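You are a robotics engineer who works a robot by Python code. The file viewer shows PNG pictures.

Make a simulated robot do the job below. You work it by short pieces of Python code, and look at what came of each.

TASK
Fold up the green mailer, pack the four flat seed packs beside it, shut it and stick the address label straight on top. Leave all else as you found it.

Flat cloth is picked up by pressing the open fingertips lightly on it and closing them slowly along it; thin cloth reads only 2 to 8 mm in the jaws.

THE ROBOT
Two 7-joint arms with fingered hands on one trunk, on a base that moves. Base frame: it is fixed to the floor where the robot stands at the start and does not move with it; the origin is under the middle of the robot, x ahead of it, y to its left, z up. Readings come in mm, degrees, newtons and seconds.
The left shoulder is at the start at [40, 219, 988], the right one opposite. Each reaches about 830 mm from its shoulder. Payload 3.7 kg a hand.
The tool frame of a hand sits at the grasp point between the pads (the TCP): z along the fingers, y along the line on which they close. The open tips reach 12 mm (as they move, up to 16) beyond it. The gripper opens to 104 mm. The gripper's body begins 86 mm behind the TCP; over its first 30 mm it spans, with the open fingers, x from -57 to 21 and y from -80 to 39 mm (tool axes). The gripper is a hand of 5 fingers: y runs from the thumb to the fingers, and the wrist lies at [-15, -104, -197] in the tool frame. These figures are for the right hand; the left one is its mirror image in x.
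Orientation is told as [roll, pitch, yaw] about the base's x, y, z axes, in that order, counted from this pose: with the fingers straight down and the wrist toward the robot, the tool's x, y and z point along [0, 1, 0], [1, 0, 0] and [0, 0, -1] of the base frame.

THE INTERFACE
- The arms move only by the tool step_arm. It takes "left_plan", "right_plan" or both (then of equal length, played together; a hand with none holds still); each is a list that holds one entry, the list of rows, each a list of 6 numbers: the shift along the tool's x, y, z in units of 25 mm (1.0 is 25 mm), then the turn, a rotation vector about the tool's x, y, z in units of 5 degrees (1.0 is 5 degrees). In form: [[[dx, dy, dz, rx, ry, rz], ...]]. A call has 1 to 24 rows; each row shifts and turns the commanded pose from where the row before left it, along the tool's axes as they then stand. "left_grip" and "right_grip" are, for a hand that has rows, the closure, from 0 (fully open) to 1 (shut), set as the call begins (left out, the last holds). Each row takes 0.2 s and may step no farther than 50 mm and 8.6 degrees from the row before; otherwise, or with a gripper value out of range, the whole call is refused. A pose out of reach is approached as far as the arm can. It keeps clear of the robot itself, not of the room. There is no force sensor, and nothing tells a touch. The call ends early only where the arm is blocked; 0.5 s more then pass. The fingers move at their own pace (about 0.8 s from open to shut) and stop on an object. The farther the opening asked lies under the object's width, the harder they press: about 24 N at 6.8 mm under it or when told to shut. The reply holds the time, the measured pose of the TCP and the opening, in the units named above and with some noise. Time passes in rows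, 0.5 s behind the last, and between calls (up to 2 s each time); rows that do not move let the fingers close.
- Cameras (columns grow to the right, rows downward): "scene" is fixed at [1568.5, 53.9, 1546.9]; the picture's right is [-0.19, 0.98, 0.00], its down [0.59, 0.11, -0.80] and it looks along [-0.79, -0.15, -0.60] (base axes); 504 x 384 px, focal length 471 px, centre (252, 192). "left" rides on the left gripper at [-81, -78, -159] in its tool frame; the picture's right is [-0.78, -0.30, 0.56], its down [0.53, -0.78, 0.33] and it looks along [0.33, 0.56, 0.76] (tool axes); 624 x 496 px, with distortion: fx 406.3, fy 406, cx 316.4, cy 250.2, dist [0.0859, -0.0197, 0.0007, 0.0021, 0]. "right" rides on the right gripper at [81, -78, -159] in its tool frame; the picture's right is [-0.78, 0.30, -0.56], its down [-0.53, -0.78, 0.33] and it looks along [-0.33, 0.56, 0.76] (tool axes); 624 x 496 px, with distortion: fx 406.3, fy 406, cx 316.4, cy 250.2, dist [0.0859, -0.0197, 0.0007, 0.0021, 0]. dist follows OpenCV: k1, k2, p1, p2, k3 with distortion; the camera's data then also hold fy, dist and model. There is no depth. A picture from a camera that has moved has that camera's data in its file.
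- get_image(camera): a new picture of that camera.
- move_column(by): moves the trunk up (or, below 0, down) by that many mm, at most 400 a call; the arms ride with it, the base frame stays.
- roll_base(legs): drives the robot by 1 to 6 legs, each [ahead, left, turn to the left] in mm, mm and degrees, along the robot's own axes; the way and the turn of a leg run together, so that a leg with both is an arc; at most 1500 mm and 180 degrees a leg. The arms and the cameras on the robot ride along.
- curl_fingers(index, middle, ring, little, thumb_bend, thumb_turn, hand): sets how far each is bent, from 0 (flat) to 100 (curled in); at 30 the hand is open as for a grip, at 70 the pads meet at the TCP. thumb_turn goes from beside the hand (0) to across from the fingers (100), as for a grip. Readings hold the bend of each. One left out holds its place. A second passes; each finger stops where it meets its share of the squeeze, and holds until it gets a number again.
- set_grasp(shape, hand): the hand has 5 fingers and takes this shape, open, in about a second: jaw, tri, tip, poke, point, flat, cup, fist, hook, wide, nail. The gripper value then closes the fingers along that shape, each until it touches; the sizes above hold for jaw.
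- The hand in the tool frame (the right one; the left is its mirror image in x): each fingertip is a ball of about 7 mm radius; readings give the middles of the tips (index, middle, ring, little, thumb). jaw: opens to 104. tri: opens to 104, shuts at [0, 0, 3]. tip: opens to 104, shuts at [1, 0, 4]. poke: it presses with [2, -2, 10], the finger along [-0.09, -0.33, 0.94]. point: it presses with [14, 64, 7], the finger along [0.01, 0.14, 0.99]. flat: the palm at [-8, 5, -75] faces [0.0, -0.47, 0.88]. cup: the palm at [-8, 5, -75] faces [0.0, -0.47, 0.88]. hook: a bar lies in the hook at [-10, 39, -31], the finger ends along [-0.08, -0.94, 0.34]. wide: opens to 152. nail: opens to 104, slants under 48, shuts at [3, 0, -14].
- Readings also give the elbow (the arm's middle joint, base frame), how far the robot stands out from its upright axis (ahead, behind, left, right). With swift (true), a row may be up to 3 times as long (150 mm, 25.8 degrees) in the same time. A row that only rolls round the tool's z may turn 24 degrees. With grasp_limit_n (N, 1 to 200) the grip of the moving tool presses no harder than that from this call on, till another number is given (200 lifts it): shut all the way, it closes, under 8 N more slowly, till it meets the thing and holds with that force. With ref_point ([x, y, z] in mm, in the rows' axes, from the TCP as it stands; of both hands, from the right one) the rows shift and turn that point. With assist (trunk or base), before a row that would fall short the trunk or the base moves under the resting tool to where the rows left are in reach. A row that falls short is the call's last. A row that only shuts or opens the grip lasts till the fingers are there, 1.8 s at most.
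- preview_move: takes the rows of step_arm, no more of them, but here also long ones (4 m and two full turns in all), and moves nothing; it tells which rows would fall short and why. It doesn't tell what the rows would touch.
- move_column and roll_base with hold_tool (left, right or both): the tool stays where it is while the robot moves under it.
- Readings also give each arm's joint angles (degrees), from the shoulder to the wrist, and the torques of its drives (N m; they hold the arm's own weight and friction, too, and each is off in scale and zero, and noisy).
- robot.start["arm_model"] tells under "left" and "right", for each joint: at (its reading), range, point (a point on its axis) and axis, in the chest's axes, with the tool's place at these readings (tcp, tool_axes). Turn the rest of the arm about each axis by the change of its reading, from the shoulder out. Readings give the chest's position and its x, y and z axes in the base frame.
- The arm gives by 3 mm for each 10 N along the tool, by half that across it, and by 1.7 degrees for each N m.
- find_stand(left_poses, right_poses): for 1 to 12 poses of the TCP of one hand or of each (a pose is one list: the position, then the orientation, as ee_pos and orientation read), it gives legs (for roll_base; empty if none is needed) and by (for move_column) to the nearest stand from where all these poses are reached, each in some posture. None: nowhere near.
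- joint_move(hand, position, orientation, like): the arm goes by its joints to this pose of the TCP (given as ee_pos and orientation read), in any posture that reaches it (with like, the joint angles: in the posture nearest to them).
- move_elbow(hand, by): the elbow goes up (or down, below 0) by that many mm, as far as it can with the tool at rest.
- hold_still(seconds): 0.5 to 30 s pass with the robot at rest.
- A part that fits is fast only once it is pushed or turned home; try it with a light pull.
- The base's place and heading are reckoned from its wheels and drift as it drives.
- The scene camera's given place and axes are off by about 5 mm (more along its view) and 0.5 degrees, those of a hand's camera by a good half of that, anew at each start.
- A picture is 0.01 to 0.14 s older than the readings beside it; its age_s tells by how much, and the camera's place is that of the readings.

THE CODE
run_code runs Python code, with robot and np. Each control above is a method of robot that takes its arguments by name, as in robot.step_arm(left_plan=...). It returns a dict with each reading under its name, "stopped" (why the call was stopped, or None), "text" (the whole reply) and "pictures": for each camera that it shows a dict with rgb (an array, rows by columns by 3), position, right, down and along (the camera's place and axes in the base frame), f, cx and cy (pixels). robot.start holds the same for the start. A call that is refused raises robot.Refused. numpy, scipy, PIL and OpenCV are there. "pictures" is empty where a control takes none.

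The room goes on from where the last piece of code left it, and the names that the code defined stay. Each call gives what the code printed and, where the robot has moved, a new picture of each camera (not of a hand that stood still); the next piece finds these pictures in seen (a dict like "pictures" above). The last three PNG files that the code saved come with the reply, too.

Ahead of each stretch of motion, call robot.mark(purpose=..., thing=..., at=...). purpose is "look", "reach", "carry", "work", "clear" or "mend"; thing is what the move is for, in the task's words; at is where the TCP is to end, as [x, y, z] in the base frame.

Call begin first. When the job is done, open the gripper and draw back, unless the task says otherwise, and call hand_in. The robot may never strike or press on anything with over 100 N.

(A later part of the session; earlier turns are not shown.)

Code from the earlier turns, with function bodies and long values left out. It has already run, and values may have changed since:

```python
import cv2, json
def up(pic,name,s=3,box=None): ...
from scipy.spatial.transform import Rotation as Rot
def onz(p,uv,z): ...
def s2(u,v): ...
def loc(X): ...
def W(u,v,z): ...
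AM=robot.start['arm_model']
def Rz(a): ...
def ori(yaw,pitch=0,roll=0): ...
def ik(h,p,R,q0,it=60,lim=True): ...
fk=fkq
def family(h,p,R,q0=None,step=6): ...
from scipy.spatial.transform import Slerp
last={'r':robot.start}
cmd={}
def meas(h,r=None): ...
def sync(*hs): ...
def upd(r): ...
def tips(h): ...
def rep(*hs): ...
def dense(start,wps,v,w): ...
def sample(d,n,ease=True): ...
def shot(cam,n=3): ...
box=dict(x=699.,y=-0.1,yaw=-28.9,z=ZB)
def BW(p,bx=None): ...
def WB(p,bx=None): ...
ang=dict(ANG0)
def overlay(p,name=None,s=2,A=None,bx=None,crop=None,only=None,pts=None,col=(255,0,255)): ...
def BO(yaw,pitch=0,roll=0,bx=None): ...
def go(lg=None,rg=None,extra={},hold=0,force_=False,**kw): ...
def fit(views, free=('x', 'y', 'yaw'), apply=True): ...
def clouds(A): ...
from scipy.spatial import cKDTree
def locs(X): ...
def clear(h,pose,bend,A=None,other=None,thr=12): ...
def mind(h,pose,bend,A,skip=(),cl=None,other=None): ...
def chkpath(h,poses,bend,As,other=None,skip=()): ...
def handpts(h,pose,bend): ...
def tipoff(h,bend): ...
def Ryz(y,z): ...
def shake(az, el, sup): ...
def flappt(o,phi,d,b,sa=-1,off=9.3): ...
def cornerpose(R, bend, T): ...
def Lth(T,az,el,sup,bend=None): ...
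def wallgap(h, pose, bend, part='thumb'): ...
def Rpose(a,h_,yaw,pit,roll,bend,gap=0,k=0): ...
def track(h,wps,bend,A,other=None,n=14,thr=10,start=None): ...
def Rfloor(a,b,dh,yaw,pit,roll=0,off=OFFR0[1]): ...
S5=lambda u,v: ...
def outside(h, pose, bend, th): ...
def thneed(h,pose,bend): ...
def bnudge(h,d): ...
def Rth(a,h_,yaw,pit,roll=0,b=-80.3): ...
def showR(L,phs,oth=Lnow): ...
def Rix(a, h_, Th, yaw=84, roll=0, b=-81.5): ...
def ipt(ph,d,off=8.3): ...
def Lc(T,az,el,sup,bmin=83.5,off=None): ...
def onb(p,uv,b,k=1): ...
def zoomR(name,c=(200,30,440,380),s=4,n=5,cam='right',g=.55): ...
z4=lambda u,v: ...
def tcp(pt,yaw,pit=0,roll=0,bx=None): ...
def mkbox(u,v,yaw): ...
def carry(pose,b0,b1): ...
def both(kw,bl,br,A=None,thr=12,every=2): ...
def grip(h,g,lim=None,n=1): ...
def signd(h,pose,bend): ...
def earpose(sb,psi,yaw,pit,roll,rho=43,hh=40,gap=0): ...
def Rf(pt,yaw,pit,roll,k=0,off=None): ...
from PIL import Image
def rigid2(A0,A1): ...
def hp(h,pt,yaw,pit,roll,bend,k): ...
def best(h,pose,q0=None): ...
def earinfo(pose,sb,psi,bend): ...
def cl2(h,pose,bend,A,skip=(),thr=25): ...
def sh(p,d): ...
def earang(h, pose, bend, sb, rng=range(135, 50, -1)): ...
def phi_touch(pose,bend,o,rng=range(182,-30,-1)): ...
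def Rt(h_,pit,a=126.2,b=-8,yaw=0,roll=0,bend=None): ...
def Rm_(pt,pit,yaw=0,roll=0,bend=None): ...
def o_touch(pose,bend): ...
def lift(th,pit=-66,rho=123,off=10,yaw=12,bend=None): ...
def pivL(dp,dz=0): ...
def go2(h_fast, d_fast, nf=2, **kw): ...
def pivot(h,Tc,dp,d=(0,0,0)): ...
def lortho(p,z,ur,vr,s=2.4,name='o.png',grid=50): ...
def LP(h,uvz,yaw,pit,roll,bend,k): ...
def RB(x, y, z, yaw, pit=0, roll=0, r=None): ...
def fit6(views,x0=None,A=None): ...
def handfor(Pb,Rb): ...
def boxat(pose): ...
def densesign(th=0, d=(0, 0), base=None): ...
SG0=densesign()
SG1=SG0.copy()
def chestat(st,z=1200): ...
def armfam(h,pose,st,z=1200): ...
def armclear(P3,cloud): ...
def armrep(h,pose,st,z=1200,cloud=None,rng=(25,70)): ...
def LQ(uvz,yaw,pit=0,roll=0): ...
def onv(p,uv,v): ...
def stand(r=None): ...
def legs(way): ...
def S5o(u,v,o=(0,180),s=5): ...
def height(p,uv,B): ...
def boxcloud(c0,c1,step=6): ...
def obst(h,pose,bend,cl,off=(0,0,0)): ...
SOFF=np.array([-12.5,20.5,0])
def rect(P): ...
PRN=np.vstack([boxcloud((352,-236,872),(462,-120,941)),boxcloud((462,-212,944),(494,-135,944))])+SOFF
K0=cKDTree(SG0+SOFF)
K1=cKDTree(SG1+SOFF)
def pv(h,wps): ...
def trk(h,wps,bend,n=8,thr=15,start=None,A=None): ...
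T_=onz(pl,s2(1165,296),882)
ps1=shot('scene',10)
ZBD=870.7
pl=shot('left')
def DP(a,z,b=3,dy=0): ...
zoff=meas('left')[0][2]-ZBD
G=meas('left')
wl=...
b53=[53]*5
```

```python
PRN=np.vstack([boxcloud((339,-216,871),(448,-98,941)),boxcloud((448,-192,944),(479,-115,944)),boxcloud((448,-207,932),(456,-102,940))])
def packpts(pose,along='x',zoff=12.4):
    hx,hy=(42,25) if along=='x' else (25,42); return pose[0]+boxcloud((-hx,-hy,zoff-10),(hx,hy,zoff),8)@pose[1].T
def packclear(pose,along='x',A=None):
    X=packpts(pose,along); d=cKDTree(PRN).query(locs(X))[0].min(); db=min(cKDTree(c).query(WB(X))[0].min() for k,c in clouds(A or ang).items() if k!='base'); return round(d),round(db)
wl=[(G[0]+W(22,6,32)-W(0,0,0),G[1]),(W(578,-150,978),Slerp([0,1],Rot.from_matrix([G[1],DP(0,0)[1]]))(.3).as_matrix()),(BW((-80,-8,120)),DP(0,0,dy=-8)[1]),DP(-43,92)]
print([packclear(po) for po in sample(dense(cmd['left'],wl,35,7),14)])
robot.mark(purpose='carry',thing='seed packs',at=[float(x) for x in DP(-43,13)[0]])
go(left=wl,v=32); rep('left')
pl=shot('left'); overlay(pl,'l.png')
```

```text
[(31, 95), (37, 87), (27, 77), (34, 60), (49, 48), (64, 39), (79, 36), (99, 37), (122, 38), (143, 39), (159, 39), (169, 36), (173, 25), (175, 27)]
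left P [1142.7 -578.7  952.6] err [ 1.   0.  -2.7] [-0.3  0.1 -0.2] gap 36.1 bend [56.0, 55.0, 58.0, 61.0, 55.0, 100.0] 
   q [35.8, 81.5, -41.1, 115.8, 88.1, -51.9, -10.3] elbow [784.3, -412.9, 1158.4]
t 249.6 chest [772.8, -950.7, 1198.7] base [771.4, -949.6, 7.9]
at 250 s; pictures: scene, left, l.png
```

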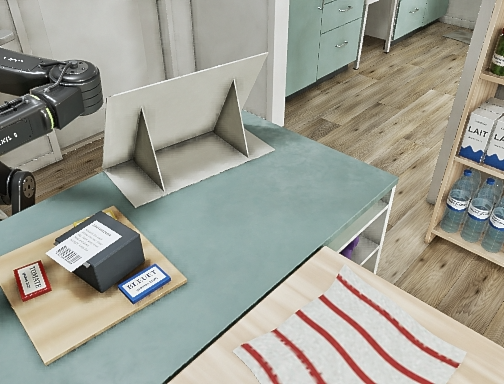

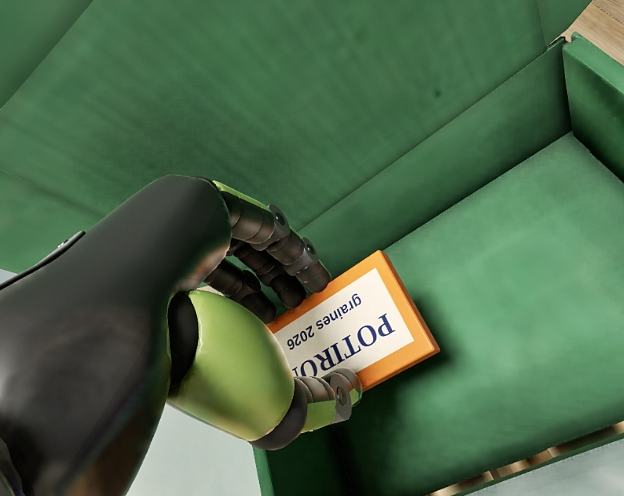

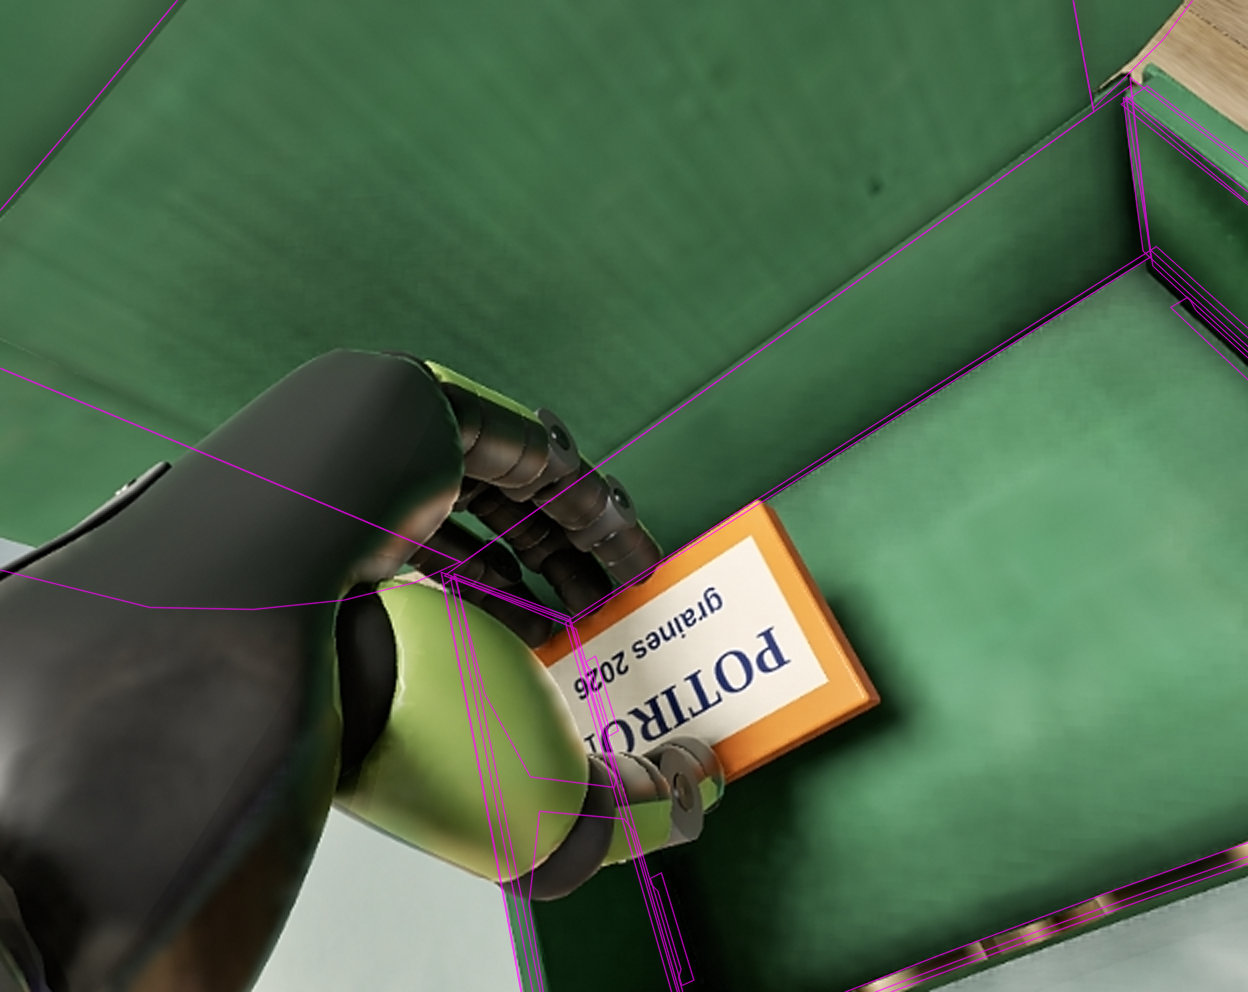

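```python
print(WB(tips('left')).round(1))
def swnow(h):
    F=armfam(h,meas(h),stand()); q=np.array(last['r'][h+'_joint angles']); f=min(F,key=lambda f:np.abs(f[3]-q).sum()); return f[0]
print(swnow('left'),loc(last['r']['left_elbow']),K1.query(loc(last['r']['left_elbow']))[0])
for nm,P in [('now',cmd['left']),('drop',DP(-43,19)),('drop yaw-15',DP(-43,19,dy=-15)),('far',DP(43,19))]:
    F=armfam('left',P,stand()); print(nm,[(round(f[0]),f[2][1].round().tolist(),round(K1.query(f[2][1])[0])) for f in F if 45<f[0]<100][::2])
ps1=shot('scene',4); Image.fromarray(cv2.resize(ps1['rgb'][30:150,20:160],None,fx=7,fy=7,interpolation=cv2.INTER_CUBIC)).save('s.png')
# pack pose in the hand
Pm,Rm=meas('left')
for zt_ in (4,8,12):
    print(zt_,[ (Rm.T@(onz(pl,s2(*uv),Pm[2]-zt_)-Pm)).round(1).tolist() for uv in [(762,500),(868,700),(533,652)]])
```

```text
[[-37.6  29.4  85.1]
 [-53.   29.1  86. ]
 [-71.7  28.2  88.7]
 [-86.3  25.7 101.4]
 [-44.  -24.1  86.5]]
87.02765276262231 [ 274.9 -318.9 1158.4] 59.50376754934578
now [(100, [280.0, -313.0, 1215.0], 105), (98, [279.0, -313.0, 1209.0], 99), (97, [278.0, -314.0, 1204.0], 94), (96, [277.0, -314.0, 1199.0], 90), (95, [277.0, -314.0, 1194.0], 86), (94, [276.0, -315.0, 1190.0], 82), (93, [276.0, -315.0, 1186.0], 79), (92, [275.0, -316.0, 1181.0], 75), (90, [275.0, -316.0, 1176.0], 71), (89, [275.0, -317.0, 1169.0], 66), (87, [274.0, -318.0, 1161.0], 61), (85, [275.0, -320.0, 1151.0], 55), (81, [276.0, -323.0, 1135.0], 51), (76, [279.0, -327.0, 1114.0], 53), (69, [285.0, -334.0, 1085.0], 60), (61, [297.0, -344.0, 1054.0], 74), (52, [314.0, -356.0, 1023.0], 94)]
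drop [(100, [288.0, -310.0, 1172.0], 75), (98, [286.0, -312.0, 1166.0], 70), (96, [285.0, -313.0, 1159.0], 65), (95, [283.0, -315.0, 1152.0], 61), (92, [281.0, -318.0, 1143.0], 56), (90, [280.0, -321.0, 1132.0], 53), (86, [278.0, -326.0, 1118.0], 52), (82, [278.0, -332.0, 1100.0], 52), (75, [279.0, -342.0, 1076.0], 55), (68, [284.0, -355.0, 1048.0], 63), (60, [294.0, -370.0, 1018.0], 76), (51, [309.0, -387.0, 990.0], 95)]
drop yaw-15 [(100, [300.0, -305.0, 1172.0], 83), (98, [298.0, -307.0, 1164.0], 78), (96, [296.0, -308.0, 1156.0], 72), (93, [295.0, -311.0, 1148.0], 68), (91, [293.0, -313.0, 1138.0], 64), (88, [292.0, -317.0, 1126.0], 62), (84, [291.0, -322.0, 1112.0], 62), (79, [291.0, -328.0, 1094.0], 63), (73, [294.0, -337.0, 1071.0], 68), (66, [299.0, -348.0, 1046.0], 77), (58, [310.0, -362.0, 1019.0], 90), (50, [325.0, -377.0, 992.0], 109)]
far [(99, [286.0, -312.0, 1170.0], 72), (98, [283.0, -313.0, 1164.0], 67), (97, [281.0, -315.0, 1158.0], 62), (95, [279.0, -318.0, 1151.0], 58), (93, [277.0, -320.0, 1143.0], 54), (91, [274.0, -324.0, 1133.0], 50), (88, [272.0, -329.0, 1120.0], 49), (84, [269.0, -336.0, 1103.0], 47), (78, [268.0, -347.0, 1081.0], 48), (71, [269.0, -362.0, 1053.0], 51), (63, [274.0, -380.0, 1022.0], 61), (55, [284.0, -402.0, 991.0], 76), (46, [300.0, -425.0, 963.0], 97)]
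4 [[-41.2, 17.1, 4.2], [-42.2, -34.2, 4.2], [31.4, 15.5, 3.9]]
8 [[-40.2, 19.5, 8.2], [-41.3, -33.1, 8.2], [34.2, 17.9, 7.9]]
12 [[-39.2, 21.9, 12.2], [-40.3, -31.9, 12.2], [36.9, 20.2, 11.8]]
at 250 s; pictures: s.png
```

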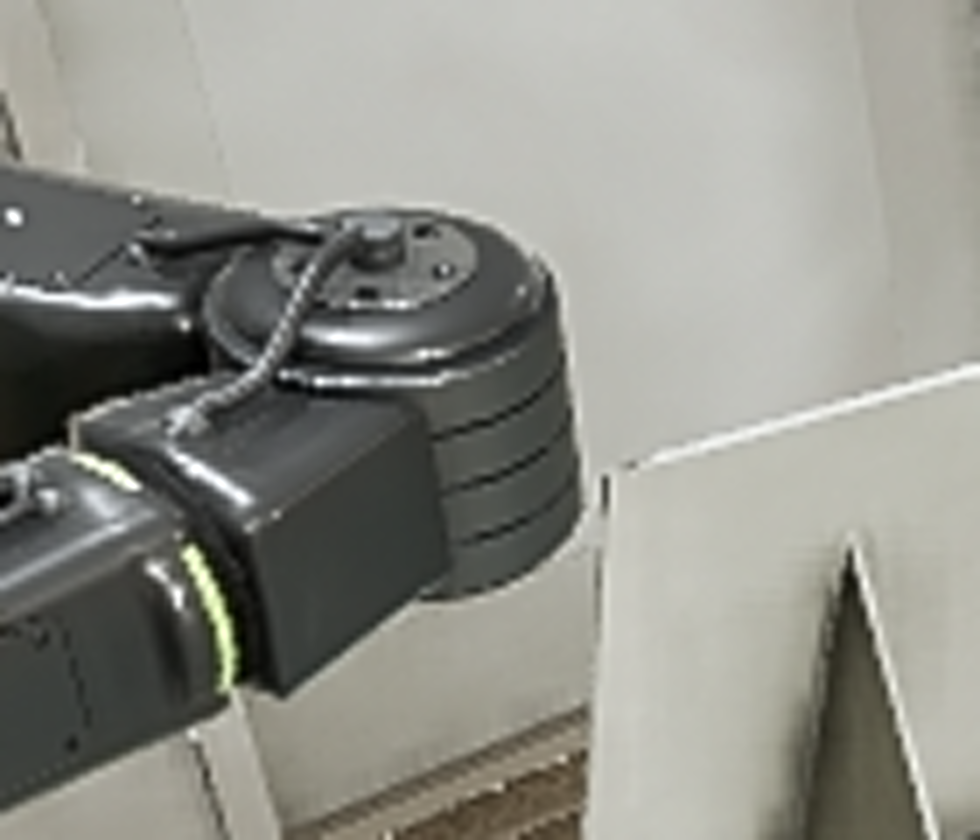

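```python
p_=zoomR('l.png',c=(240,210,460,430),s=5,n=5,cam='left',g=.8)
print(np.array(last['r']['left_fingertips']))
```

```text
[[ -5.8  25.6   4.3]
 [  9.6  25.2   3.3]
 [ 28.3  24.3   0.5]
 [ 42.8  21.7 -12.3]
 [  0.4 -27.9   2.7]]
at 250 s; pictures: l.png
```

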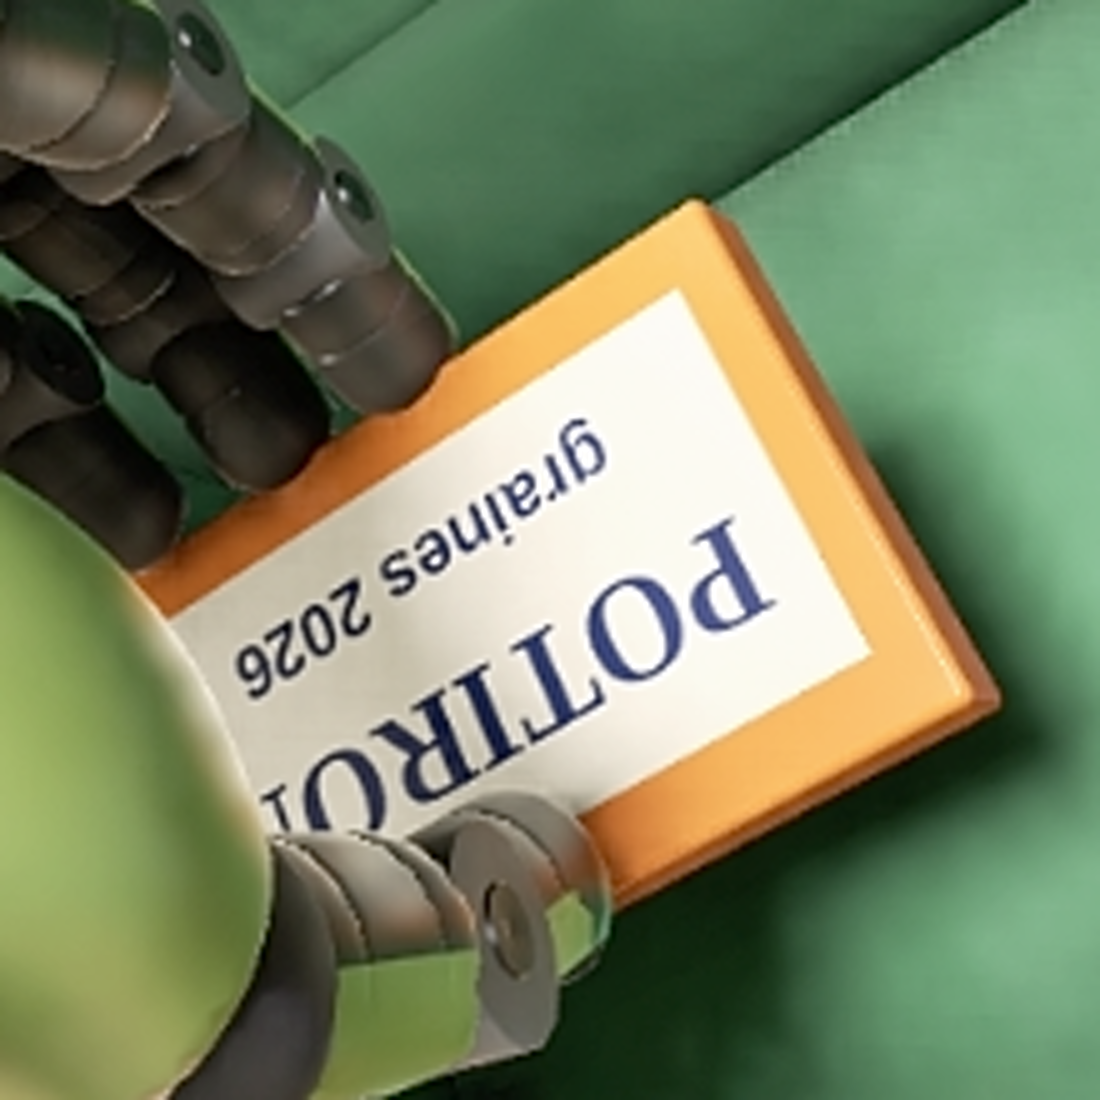

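```python
wl=[DP(-43,45,dy=-12),DP(-43,14.5,dy=-12)]
print(clear('left',wl[-1],[47]*5,ang,thr=15))
robot.mark(purpose='carry',thing='seed packs',at=[float(x) for x in wl[-1][0]])
go(left=wl,v=[24,12]); print(loc(last['r']['left_elbow']),last['r']['left_finger_gap'],WB(tips('left')).round(1))
robot.mark(purpose='clear',thing='seed packs',at=[float(x) for x in wl[-1][0]])
grip('left',0.58); rep('left')
pl=shot('left'); overlay(pl,'l.png')
```

```text
['middle3~base 1', 'little1~rN 15', 'little1~iN 15', 'ring1~B 11', 'ring1~lid 14', 'middle3~counter 4']
[ 289.6 -317.  1132.9] 36.0 [[-33.8  26.3  14.2]
 [-48.9  29.   15.3]
 [-67.4  31.9  18.3]
 [-82.   32.3  31.2]
 [-50.7 -24.9  16. ]]
left P [1141.4 -578.7  875.2] err [-0.3  0.  -2.6] [ 0.1 -0.1  0.2] gap 63.6 bend [46.0, 46.0, 46.0, 45.0, 45.0, 99.0] 
   q [32.5, 76.0, -47.8, 107.2, 93.1, -46.9, -32.1] elbow [799.7, -419.3, 1130.1]
t 252.6 chest [773.0, -950.1, 1198.8] base [771.4, -949.6, 7.9]
at 253 s; pictures: scene, left, l.png
```

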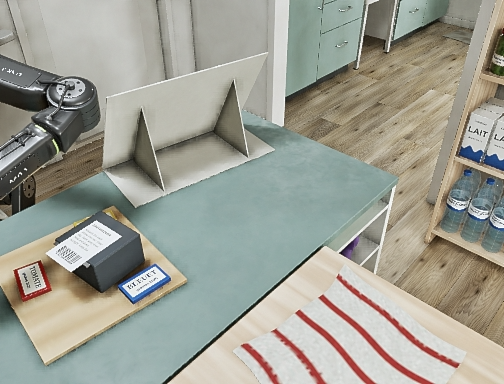

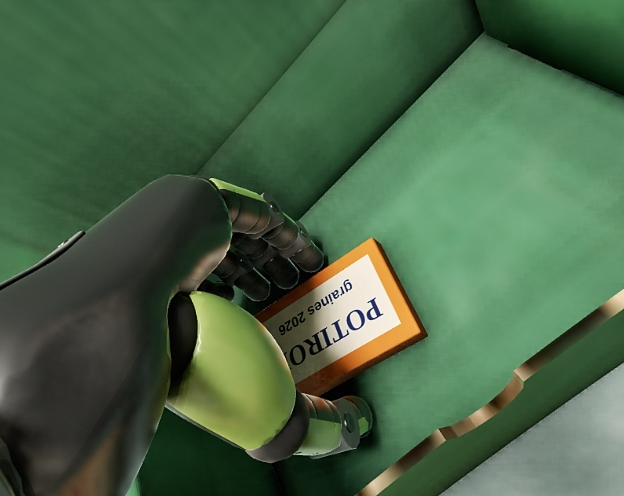

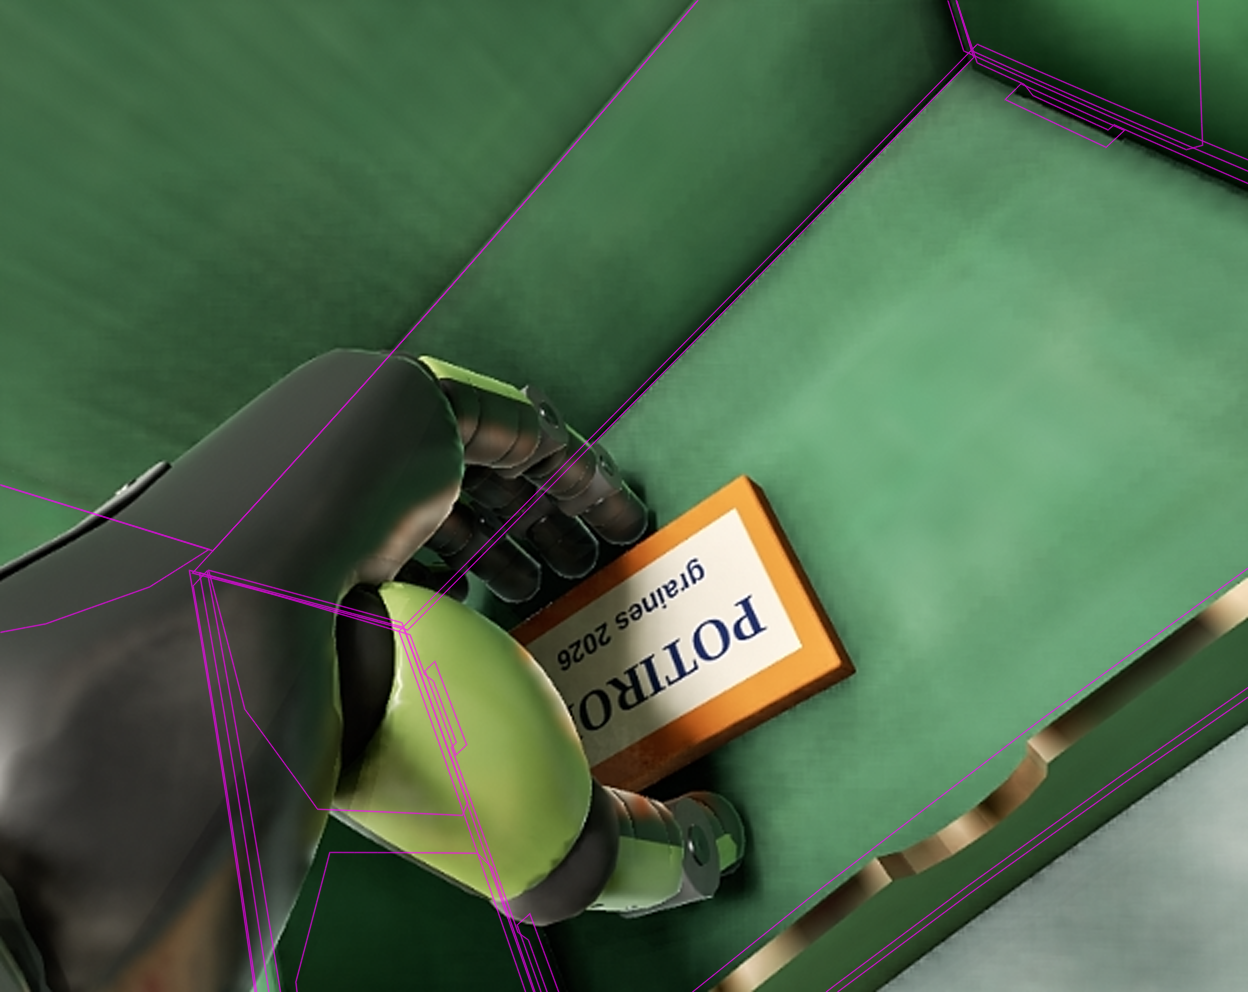

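```python
print(WB(np.array([onz(pl,s2(*uv),873.5) for uv in [(745,475),(840,660),(513,631)]])).round(1))
UP=DP(-43,104,b=-6,dy=-12)
S2=np.array([640,-765,58.]); S1=stand()
for s_ in (0,.25,.5,.75,1):
    st=S1+(S2-S1)*s_; F=armfam('left',UP,st); print(st.round(),[(round(f[0]),round(f[1]),round(K1.query(f[2][1])[0])) for f in F if 55<f[0]<95][::3])
edge=lambda h_,S=SG1: (S.reshape(31,43,3)[:,-1]+SOFF)[int(round(h_/259*30))]
E1=edge(125); E0=edge(125,SG0); print(E1,E0-E1)
b60=[60]*5
def PUSH(d,yaw=77,pit=-30,roll=0):
    R=ori(yaw-28.8,pit,roll); P=W(*E1)-R@np.array([58,8,-68.])+W(*d)-W(0,0,0); return (P,R)
for yaw,pit in ((77,-30),(77,-15),(90,-20)):
    P=PUSH((0,0,0),yaw,pit); X,r_,nm=handpts('left',P,b60); d=K1.query(locs(X))[0]-r_; print(yaw,pit,loc(P[0]).round(),nm[d.argmin()],d.min().round(1),[(round(f[0]),round(f[1]),f[2][1].round().tolist()) for f in armfam('left',P,S2)][::8])
```

```text
[[  2.7  18.4  10.2]
 [ -6.9 -30.5  10.2]
 [-72.1  33.3  10.2]]
[ 522. -795.   37.] [(95, 32, 92), (93, 32, 87), (92, 32, 81), (90, 32, 75), (88, 32, 69), (85, 32, 61), (80, 32, 53), (72, 32, 56), (61, 32, 74)]
[ 552. -788.   42.] [(95, 31, 94), (92, 31, 86), (90, 31, 78), (87, 31, 70), (84, 31, 63), (79, 31, 58), (72, 31, 62), (62, 31, 77)]
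[ 581. -780.   47.] [(94, 31, 96), (91, 31, 86), (88, 31, 77), (84, 31, 70), (79, 31, 67), (73, 31, 68), (64, 31, 79)]
[ 611. -773.   53.] [(94, 32, 103), (90, 32, 92), (86, 32, 84), (82, 32, 78), (76, 32, 77), (69, 32, 81), (59, 32, 95)]
[ 640. -765.   58.] [(94, 32, 113), (90, 32, 102), (85, 32, 94), (80, 32, 90), (74, 32, 90), (66, 32, 95), (56, 29, 112)]
[ 215.  -372.1  983.9] [-28.4  18.2   0. ]
77 -30 [ 278. -359.  921.] little1 0.5 [(134, 1, [183.0, -725.0, 1264.0]), (166, 17, [183.0, -597.0, 1325.0]), (-169, 17, [215.0, -486.0, 1328.0]), (-150, 17, [253.0, -413.0, 1302.0]), (-130, 1, [301.0, -355.0, 1253.0])]
77 -15 [ 274. -375.  916.] palm 0.2 [(132, 0, [189.0, -720.0, 1292.0]), (164, 14, [204.0, -590.0, 1364.0]), (-168, 14, [247.0, -471.0, 1368.0]), (-144, 14, [301.0, -382.0, 1327.0])]
90 -20 [ 273. -356.  917.] palm -0.7 [(128, 1, [183.0, -723.0, 1268.0]), (152, 9, [185.0, -630.0, 1330.0]), (179, 5, [219.0, -512.0, 1358.0])]
at 253 s; pictures: none, as the robot has not moved
```

```python
SEEDS={'left':[[30,30,-20,100,60,-60,-10],[0,45,10,120,40,-60,30],[-30,60,30,120,30,-60,50],[50,60,-50,70,100,-80,-90],[20,20,-20,90,20,-50,20]],
       'right':[[30,30,-20,100,55,-70,-10],[0,30,0,110,100,-50,-60],[20,20,-20,110,10,-80,20],[0,45,10,120,40,-60,30],[-10,40,-20,90,10,50,20]]}
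def swiv(h,q):
    pts=np.array(fk(h,q)[2]); S,E,Wr=pts[1],pts[3],pts[5]; n=(Wr-S)/np.linalg.norm(Wr-S); e=E-S-n*((E-S)@n); dn=np.array([0,0,-1.])+n*n[2]; dn/=np.linalg.norm(dn)
    return np.degrees(np.arctan2(e@(np.cross(n,dn)*(1 if h=='left' else -1)),e@dn)),np.array([S,E,Wr])
def armfam(h,pose,st,z=1200):
    c,Rc=chestat(st,z); rg=np.array(AM[h]['range']); out=[]; p_,R_=Rc.T@(pose[0]-c),Rc.T@pose[1]
    for s_ in SEEDS[h]:
        q,e=ik(h,p_,R_,s_,100)
        if e>1 or any(np.abs(f[3]-q).max()<8 for f in out): continue
        for q in family(h,p_,R_,q):
            sw,P3=swiv(h,q); out.append((sw,np.minimum(q-rg[:,0],rg[:,1]-q).min(),locs(P3@Rc.T+c),q))
    return out
def armrep(h,pose,st,z=1200,cloud=None,rng=(35,90)):
    F=[f for f in armfam(h,pose,st,z) if rng[0]<=f[0]<=rng[1]]
    if not F: return None
    return round(max(f[1] for f in F)),round(min(armclear(f[2],cloud or K0) for f in F))
keys={'push':('left',PUSH((0,0,0),77,-25)),'push2':('left',PUSH((0,0,0),95,-10)),'yel':('left',LQ((337,-262,883),72)),'blueW':('left',LQ((378,-52,883),82,3)),'blueL':('left',LQ((378,-52,883),-8,0,8)),'red':('left',LQ((506,-226,883),-19)),
      'dropA':('left',DP(-43,22)),'dropB':('left',DP(43,12)),'dropBup':('left',DP(43,105))}
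for st in [(600,-760,70),(600,-760,82),(640,-760,75),(640,-760,88),(680,-760,85)]:
    print(st,{k:armrep(h,p,st) for k,(h,p) in keys.items()})
```

```text
(600, -760, 70) {'push': (7, 140), 'push2': None, 'yel': (23, 51), 'blueW': (64, 16), 'blueL': None, 'red': (48, 37), 'dropA': (44, 63), 'dropB': (27, 54), 'dropBup': (22, 56)}
(600, -760, 82) {'push': (9, 140), 'push2': (4, 143), 'yel': (31, 50), 'blueW': (52, 36), 'blueL': None, 'red': (44, 58), 'dropA': (50, 91), 'dropB': (37, 78), 'dropBup': (32, 81)}
(640, -760, 75) {'push': (14, 140), 'push2': (7, 143), 'yel': (29, 53), 'blueW': (60, 40), 'blueL': None, 'red': (43, 62), 'dropA': (46, 87), 'dropB': (27, 80), 'dropBup': (22, 81)}
(640, -760, 88) {'push': (17, 140), 'push2': (12, 143), 'yel': (38, 53), 'blueW': (38, 68), 'blueL': None, 'red': (40, 87), 'dropA': (48, 121), 'dropB': (39, 109), 'dropBup': (34, 111)}
(680, -760, 85) {'push': (22, 140), 'push2': (15, 143), 'yel': (39, 53), 'blueW': (41, 76), 'blueL': None, 'red': (38, 96), 'dropA': (53, 128), 'dropB': (33, 121), 'dropBup': (28, 122)}
at 253 s; pictures: none, as the robot has not moved
```

```python
sync('left')
UP=DP(-43,108,b=-10,dy=-24); wl=[DP(-43,60,dy=-13),UP]
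trk('left',wl,[46]*5,n=5,thr=14)
robot.mark(purpose='clear',thing='seed packs',at=[float(x) for x in UP[0]])
go(left=wl,v=30); print(loc(last['r']['left_elbow']))
S2=np.array([660,-762,84.]); L_=legs([stand(),S2]); print(L_)
robot.mark(purpose='reach',thing='seed packs',at=[float(x) for x in UP[0]])
r=upd(robot.roll_base(legs=L_,hold_tool='left')); print(r['stopped'],stand(),[l for l in r['text'].split('\n') if not l.startswith(('left_','right_','chest','trunk'))]); sync(); rep(); print(loc(r['left_elbow']))
pl=shot('left'); overlay(pl,'l.png'); ps=shot('scene',6)
```

```text
[ 668. -292.  889.] ['middle3~base 12', 'ring1~B 11', 'ring1~lid 11'] ('wrist', 127)
[ 668. -292.  914.] ['ring2~B 11', 'ring2~lid 11'] ('wrist', 148)
[ 667. -292.  938.] ['ring2~lid 12'] ('thumb1', 159)
[ 660. -292.  961.] [] ('thumb2', 159)
[ 655. -292.  971.] [] ('thumb2', 157)
[ 286.4 -312.4 1154.2]
[[100.0, -106.2, 47.3]]
None [ 660.5 -763.8   83.6] ['time_s: 261.1', 'robot x, y, heading: [907.9, -988.5, 54.8]', 'stands out: [578.0, 317.0, 416.0, 532.0]']
left P [1134.3 -573.3  970.3] err [0. 0. 0.] [0. 0. 0.] gap 62.6 bend [46.0, 46.0, 46.0, 46.0, 46.0, 100.0] 
   q [64.9, 25.0, -55.4, 82.8, 96.0, -90.1, -58.8] elbow [810.4, -536.6, 1081.8]
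right P [1413.  -865.4 1010.6] err [0. 0. 0.] [0. 0. 0.] gap 46.5 bend [52.0, 52.0, 52.0, 52.0, 52.0, 100.0] 
   q [-17.4, 46.8, 37.4, 127.2, 83.0, -64.5, -21.0] elbow [1275.8, -1257.8, 996.6]
t 261.1 chest [909.5, -987.0, 1198.8] base [907.9, -988.5, 54.8]
[ 357.4 -414.7 1081.8]
at 261 s; pictures: scene, right, left, l.png
```

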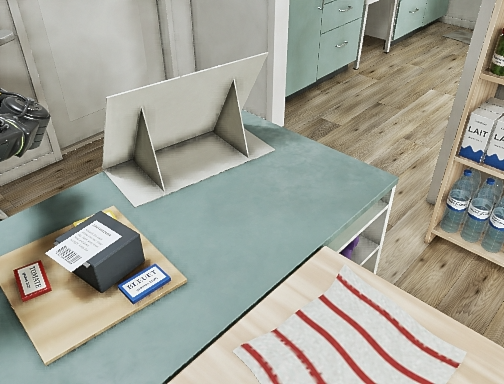

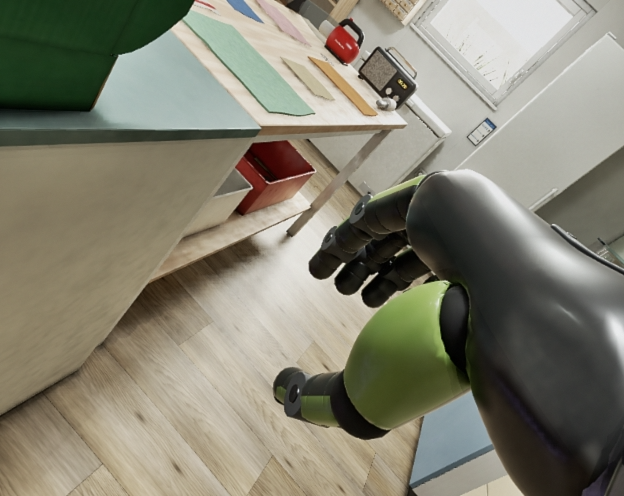

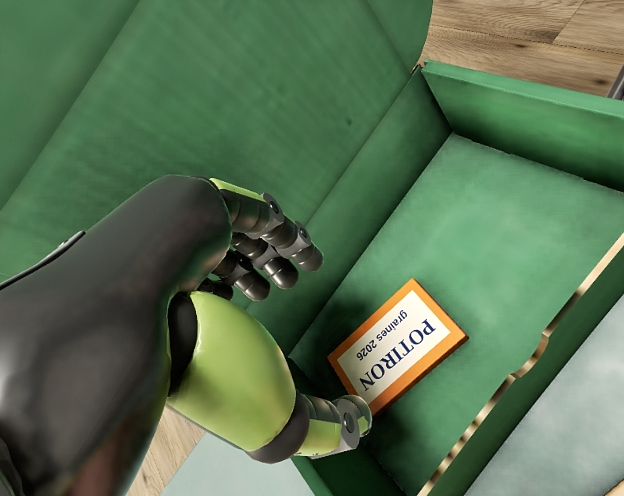

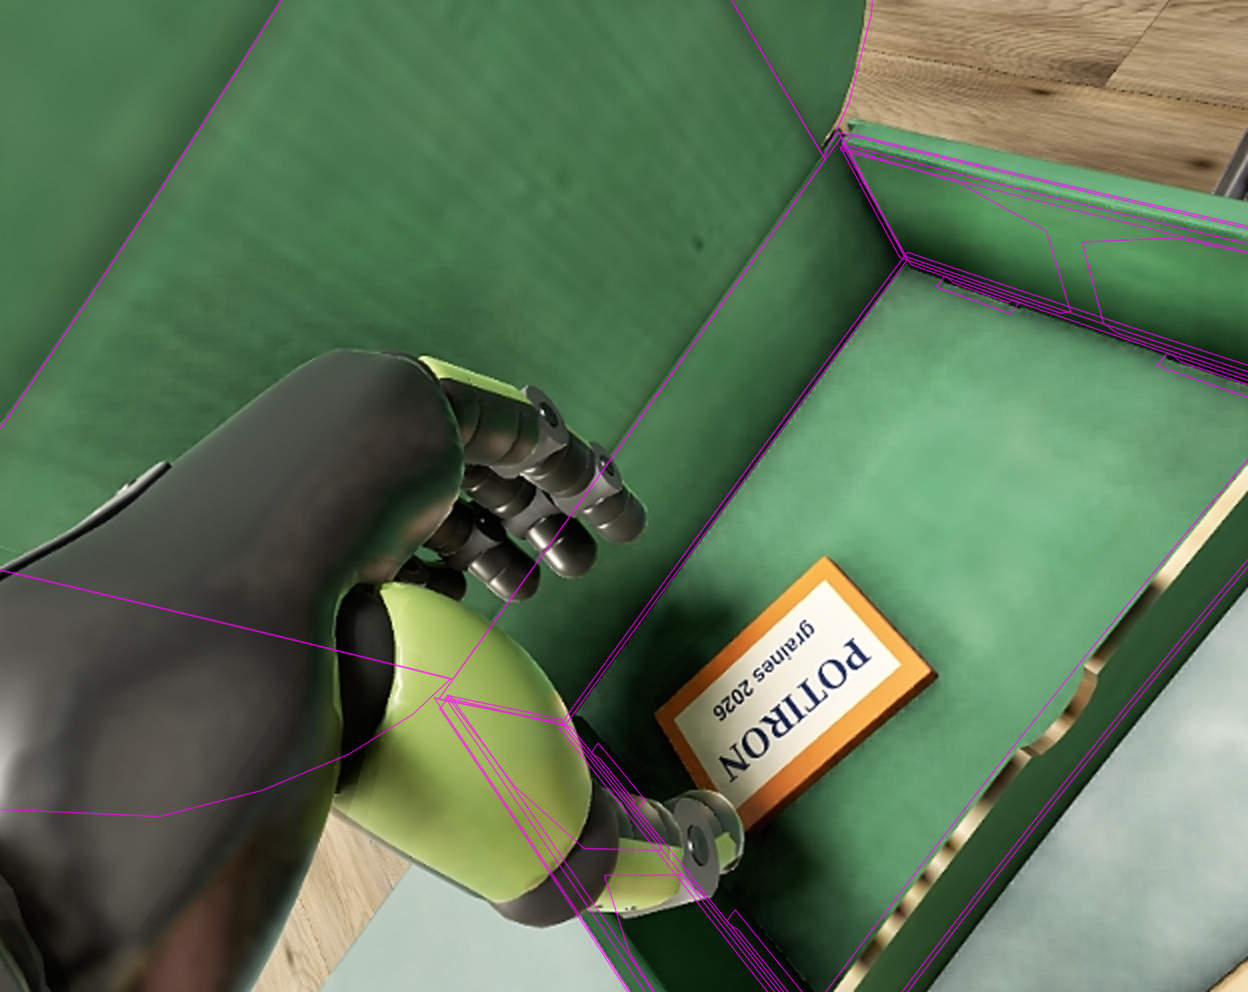

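```python
fit([(pl,[('base',108.5,72.2,s2(903,266)),('o',184.3,74.5,s2(850,124)),('base',-108.5,72.2,s2(573,716)),('F',0,-141.5+12,s2(1070,722))])],free=('x','y','yaw'),apply=False)
TI=np.array([[-5.8,30,4.2],[11.5,30,4.0],[0.4,-30,2.7]])
def PG(c,hd_,shift=0,roll=0,pit=None,dz=0,half=30):
    # pinch pose over a pack; index and thumb tips just on the board
    ti=TI*[1,half/30,1]
    if pit is None: pit=min(np.arange(-6,3,.1),key=lambda p:abs(((ori(0,p,roll)@(ti[0]-ti[2])))[2]))
    R=ori(hd_-28.8,pit,roll); ex=Rz(hd_-28.8)@[0,1,0]; P=W(c[0],c[1],0)+ex*shift
    P[2]=ZBD+7+dz-(ti@R.T)[:,2].min(); return (P,R)
RED=np.array([506.5,-222.8])
for shf,roll in ((-14,6),(-18,8),(-18,12),(-22,6)):
    G=PG(RED,-18.7,shf,roll); print(shf,roll,loc(G[0]).round(1),(G[0]+TI@G[1].T)[:,2].round(1),[obst('left',(G[0]+[0,0,dz],G[1]),[45,45,85,85,45],PRN) for dz in (0,30,60)],clear('left',G,[45]*5,ang,thr=30))
```

```text
res [ 0.8 -1.1 -1.4 -0.   1.4  0.1 -0.3  0.6]
{'x': 1114.0, 'y': -615.1, 'yaw': -120.7} local [ 661.3 -337.3] -91.9
-14 6 [ 502.  -236.1  881.4] [877.7 879.7 877.7] [('thumb1', 1), ('thumb2', 4), ('thumb2', 8)] ['thumb2~counter 6']
-18 8 [ 500.7 -239.8  881.5] [877.7 880.3 877.7] [('thumb1', 6), ('thumb2', 7), ('thumb2', 10)] ['thumb2~counter 6']
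-18 12 [ 500.7 -239.8  881.6] [877.7 881.5 877.7] [('thumb2', 8), ('thumb2', 8), ('thumb2', 10)] ['thumb2~counter 6']
-22 6 [ 499.4 -243.6  881.4] [877.7 879.7 877.7] [('thumb1', 8), ('thumb2', 10), ('thumb2', 11)] ['thumb2~counter 6']
at 261 s; pictures: none, as the robot has not moved
```

```python
box.update(x=1114.0,y=-615.1,yaw=-120.7)
G=PG(RED,-18.7,-20,7); HV=(G[0]+W(14,-8,88)-W(0,0,0),G[1])
trk('left',[HV],[46]*5,n=4); print(obst('left',HV,[30]*5,PRN),pv('left',[HV,G]))
robot.mark(purpose='reach',thing='seed packs',at=[float(x) for x in G[0]])
go(left=[HV],v=35)
upd(robot.set_grasp(shape='tri',hand='left')); rep('left'); print(np.array(last['r']['left_fingertips']),loc(last['r']['left_elbow']))
pl=shot('left'); up(pl,'l.png',2); lortho(pl,880.7,(430,580),(-300,-150),s=6,grid=20)
```

```text
[ 635. -284.  970.] [] ('thumb2', 136)
[ 587. -270.  970.] [] ('thumb2', 90)
[ 538. -257.  970.] [] ('thumb2', 51)
[ 514. -250.  969.] [] ('thumb2', 35)
('thumb2', 22) (8, ['every row is in reach'])
left P [1028.  -468.7  970.4] err [ 0.8 -1.2  0.9] [ 0.3 -0.2 -0.3] gap 96.3 bend [31.0, 31.0, 94.0, 93.0, 33.0, 98.0] 
   q [57.9, 44.1, -45.2, 85.3, 99.9, -88.7, -71.4] elbow [697.2, -537.4, 1084.4]
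t 264.0 chest [907.9, -987.8, 1199.9] base [907.9, -988.5, 54.8]
[[ -8.9  58.8   2.6]
 [  9.4  58.1   3.8]
 [ 24.9  -6.9 -52.2]
 [ 36.   -9.4 -55.7]
 [ -0.2 -58.6   1.9]] [ 258.6 -470.  1084.4]
at 264 s; pictures: scene, left, l.png, o.png
```

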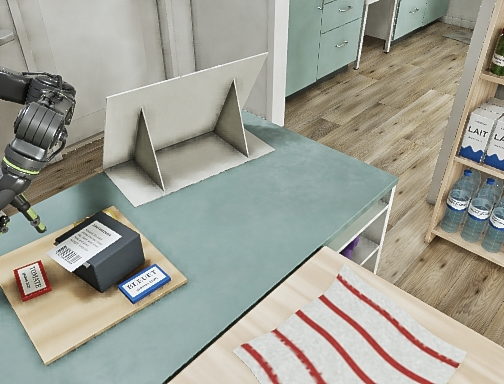

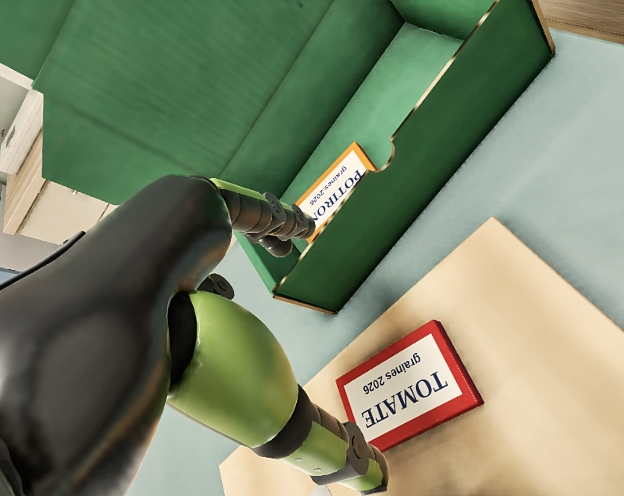

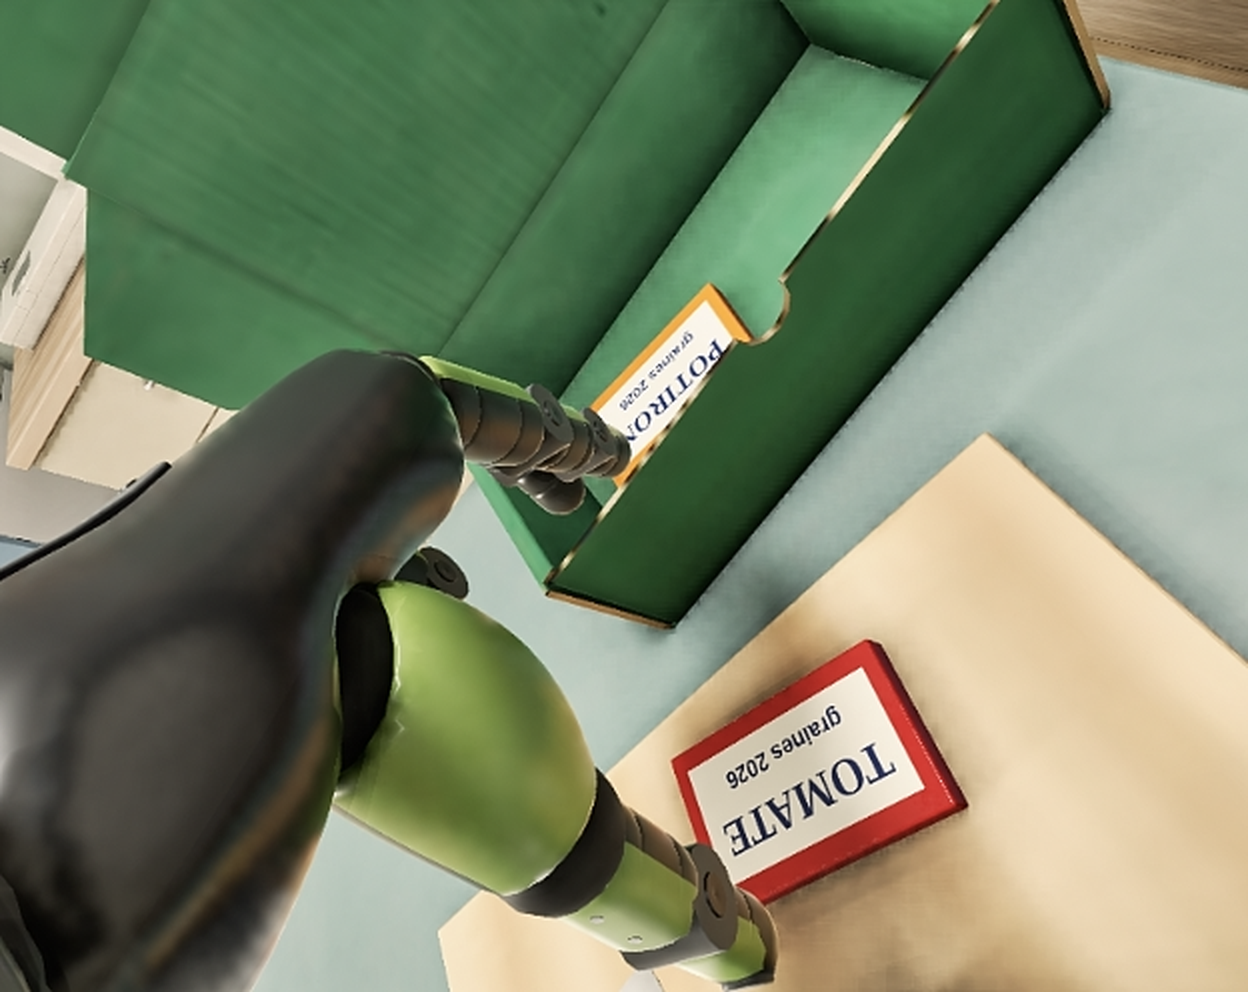

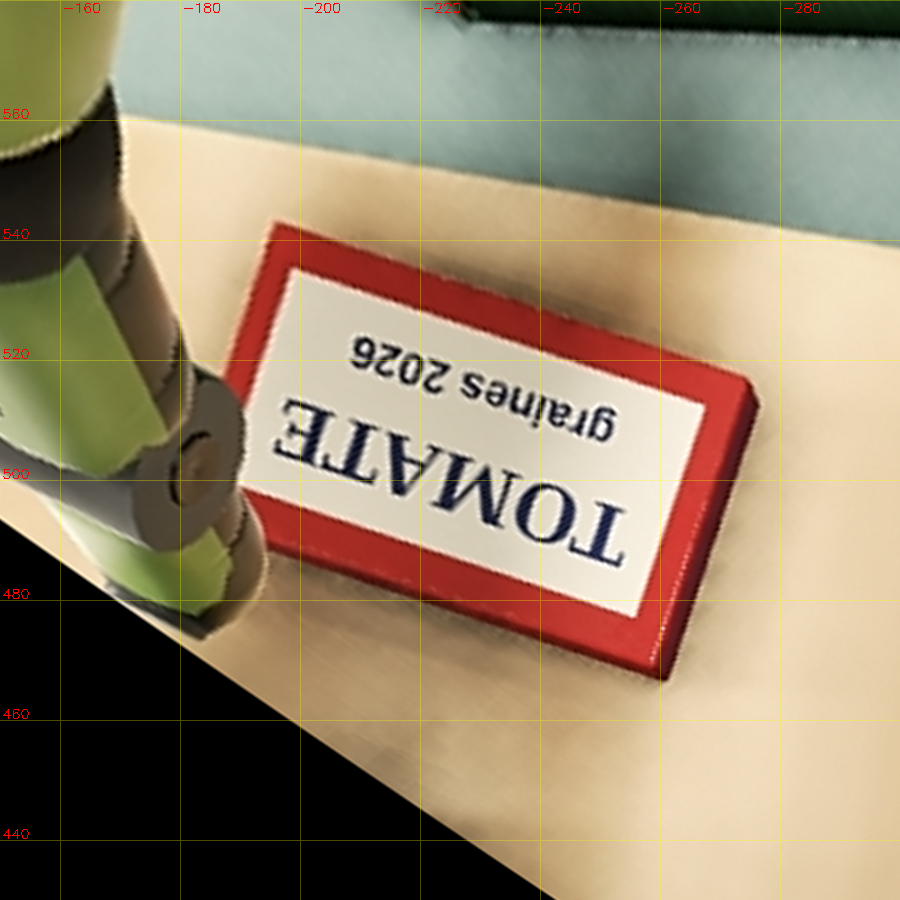

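```python
import inspect
print(RED, cmd, stand())
```

```text
[ 506.5 -222.8] {'left': (array([1027.2, -467.5,  969.5]), array([[ 0.7,  0.7,  0.1],
       [ 0.7, -0.7,  0.1],
       [ 0.1,  0. , -1. ]])), 'right': (array([1413. , -865.4, 1010.6]), array([[-1. ,  0.1,  0. ],
       [ 0.1,  0.9,  0.4],
       [ 0. ,  0.4, -0.9]]))} [ 660.5 -763.8   83.6]
at 264 s; pictures: none, as the robot has not moved
```

```python
pl=shot('left',5); ps=shot('scene',5); up(pl,'a.png',2); up(ps,'b.png',2.5)
lortho(pl,880.7,(420,620),(-330,-130),s=4,name='c.png',grid=20)
rep(); print(loc(cmd['left'][0]))
```

```text
left P [1028.  -468.7  970.4] err [ 0.8 -1.2  0.9] [ 0.3 -0.2 -0.3] gap 96.3 bend [31.0, 31.0, 94.0, 93.0, 33.0, 98.0] 
   q [57.9, 44.1, -45.2, 85.3, 99.9, -88.7, -71.4] elbow [697.2, -537.4, 1084.4]
right P [1412.8 -865.7 1010.8] err [-0.2 -0.3  0.2] [0. 0. 0.] gap 46.5 bend [52.0, 52.0, 52.0, 52.0, 52.0, 100.0] 
   q [-17.4, 46.8, 37.4, 127.1, 83.0, -64.5, -21.1] elbow [1275.8, -1257.8, 996.6]
t 264.0 chest [907.9, -987.8, 1199.9] base [907.9, -988.5, 54.8]
[ 514.1 -249.7  969.5]
at 264 s; pictures: a.png, b.png, c.png
```

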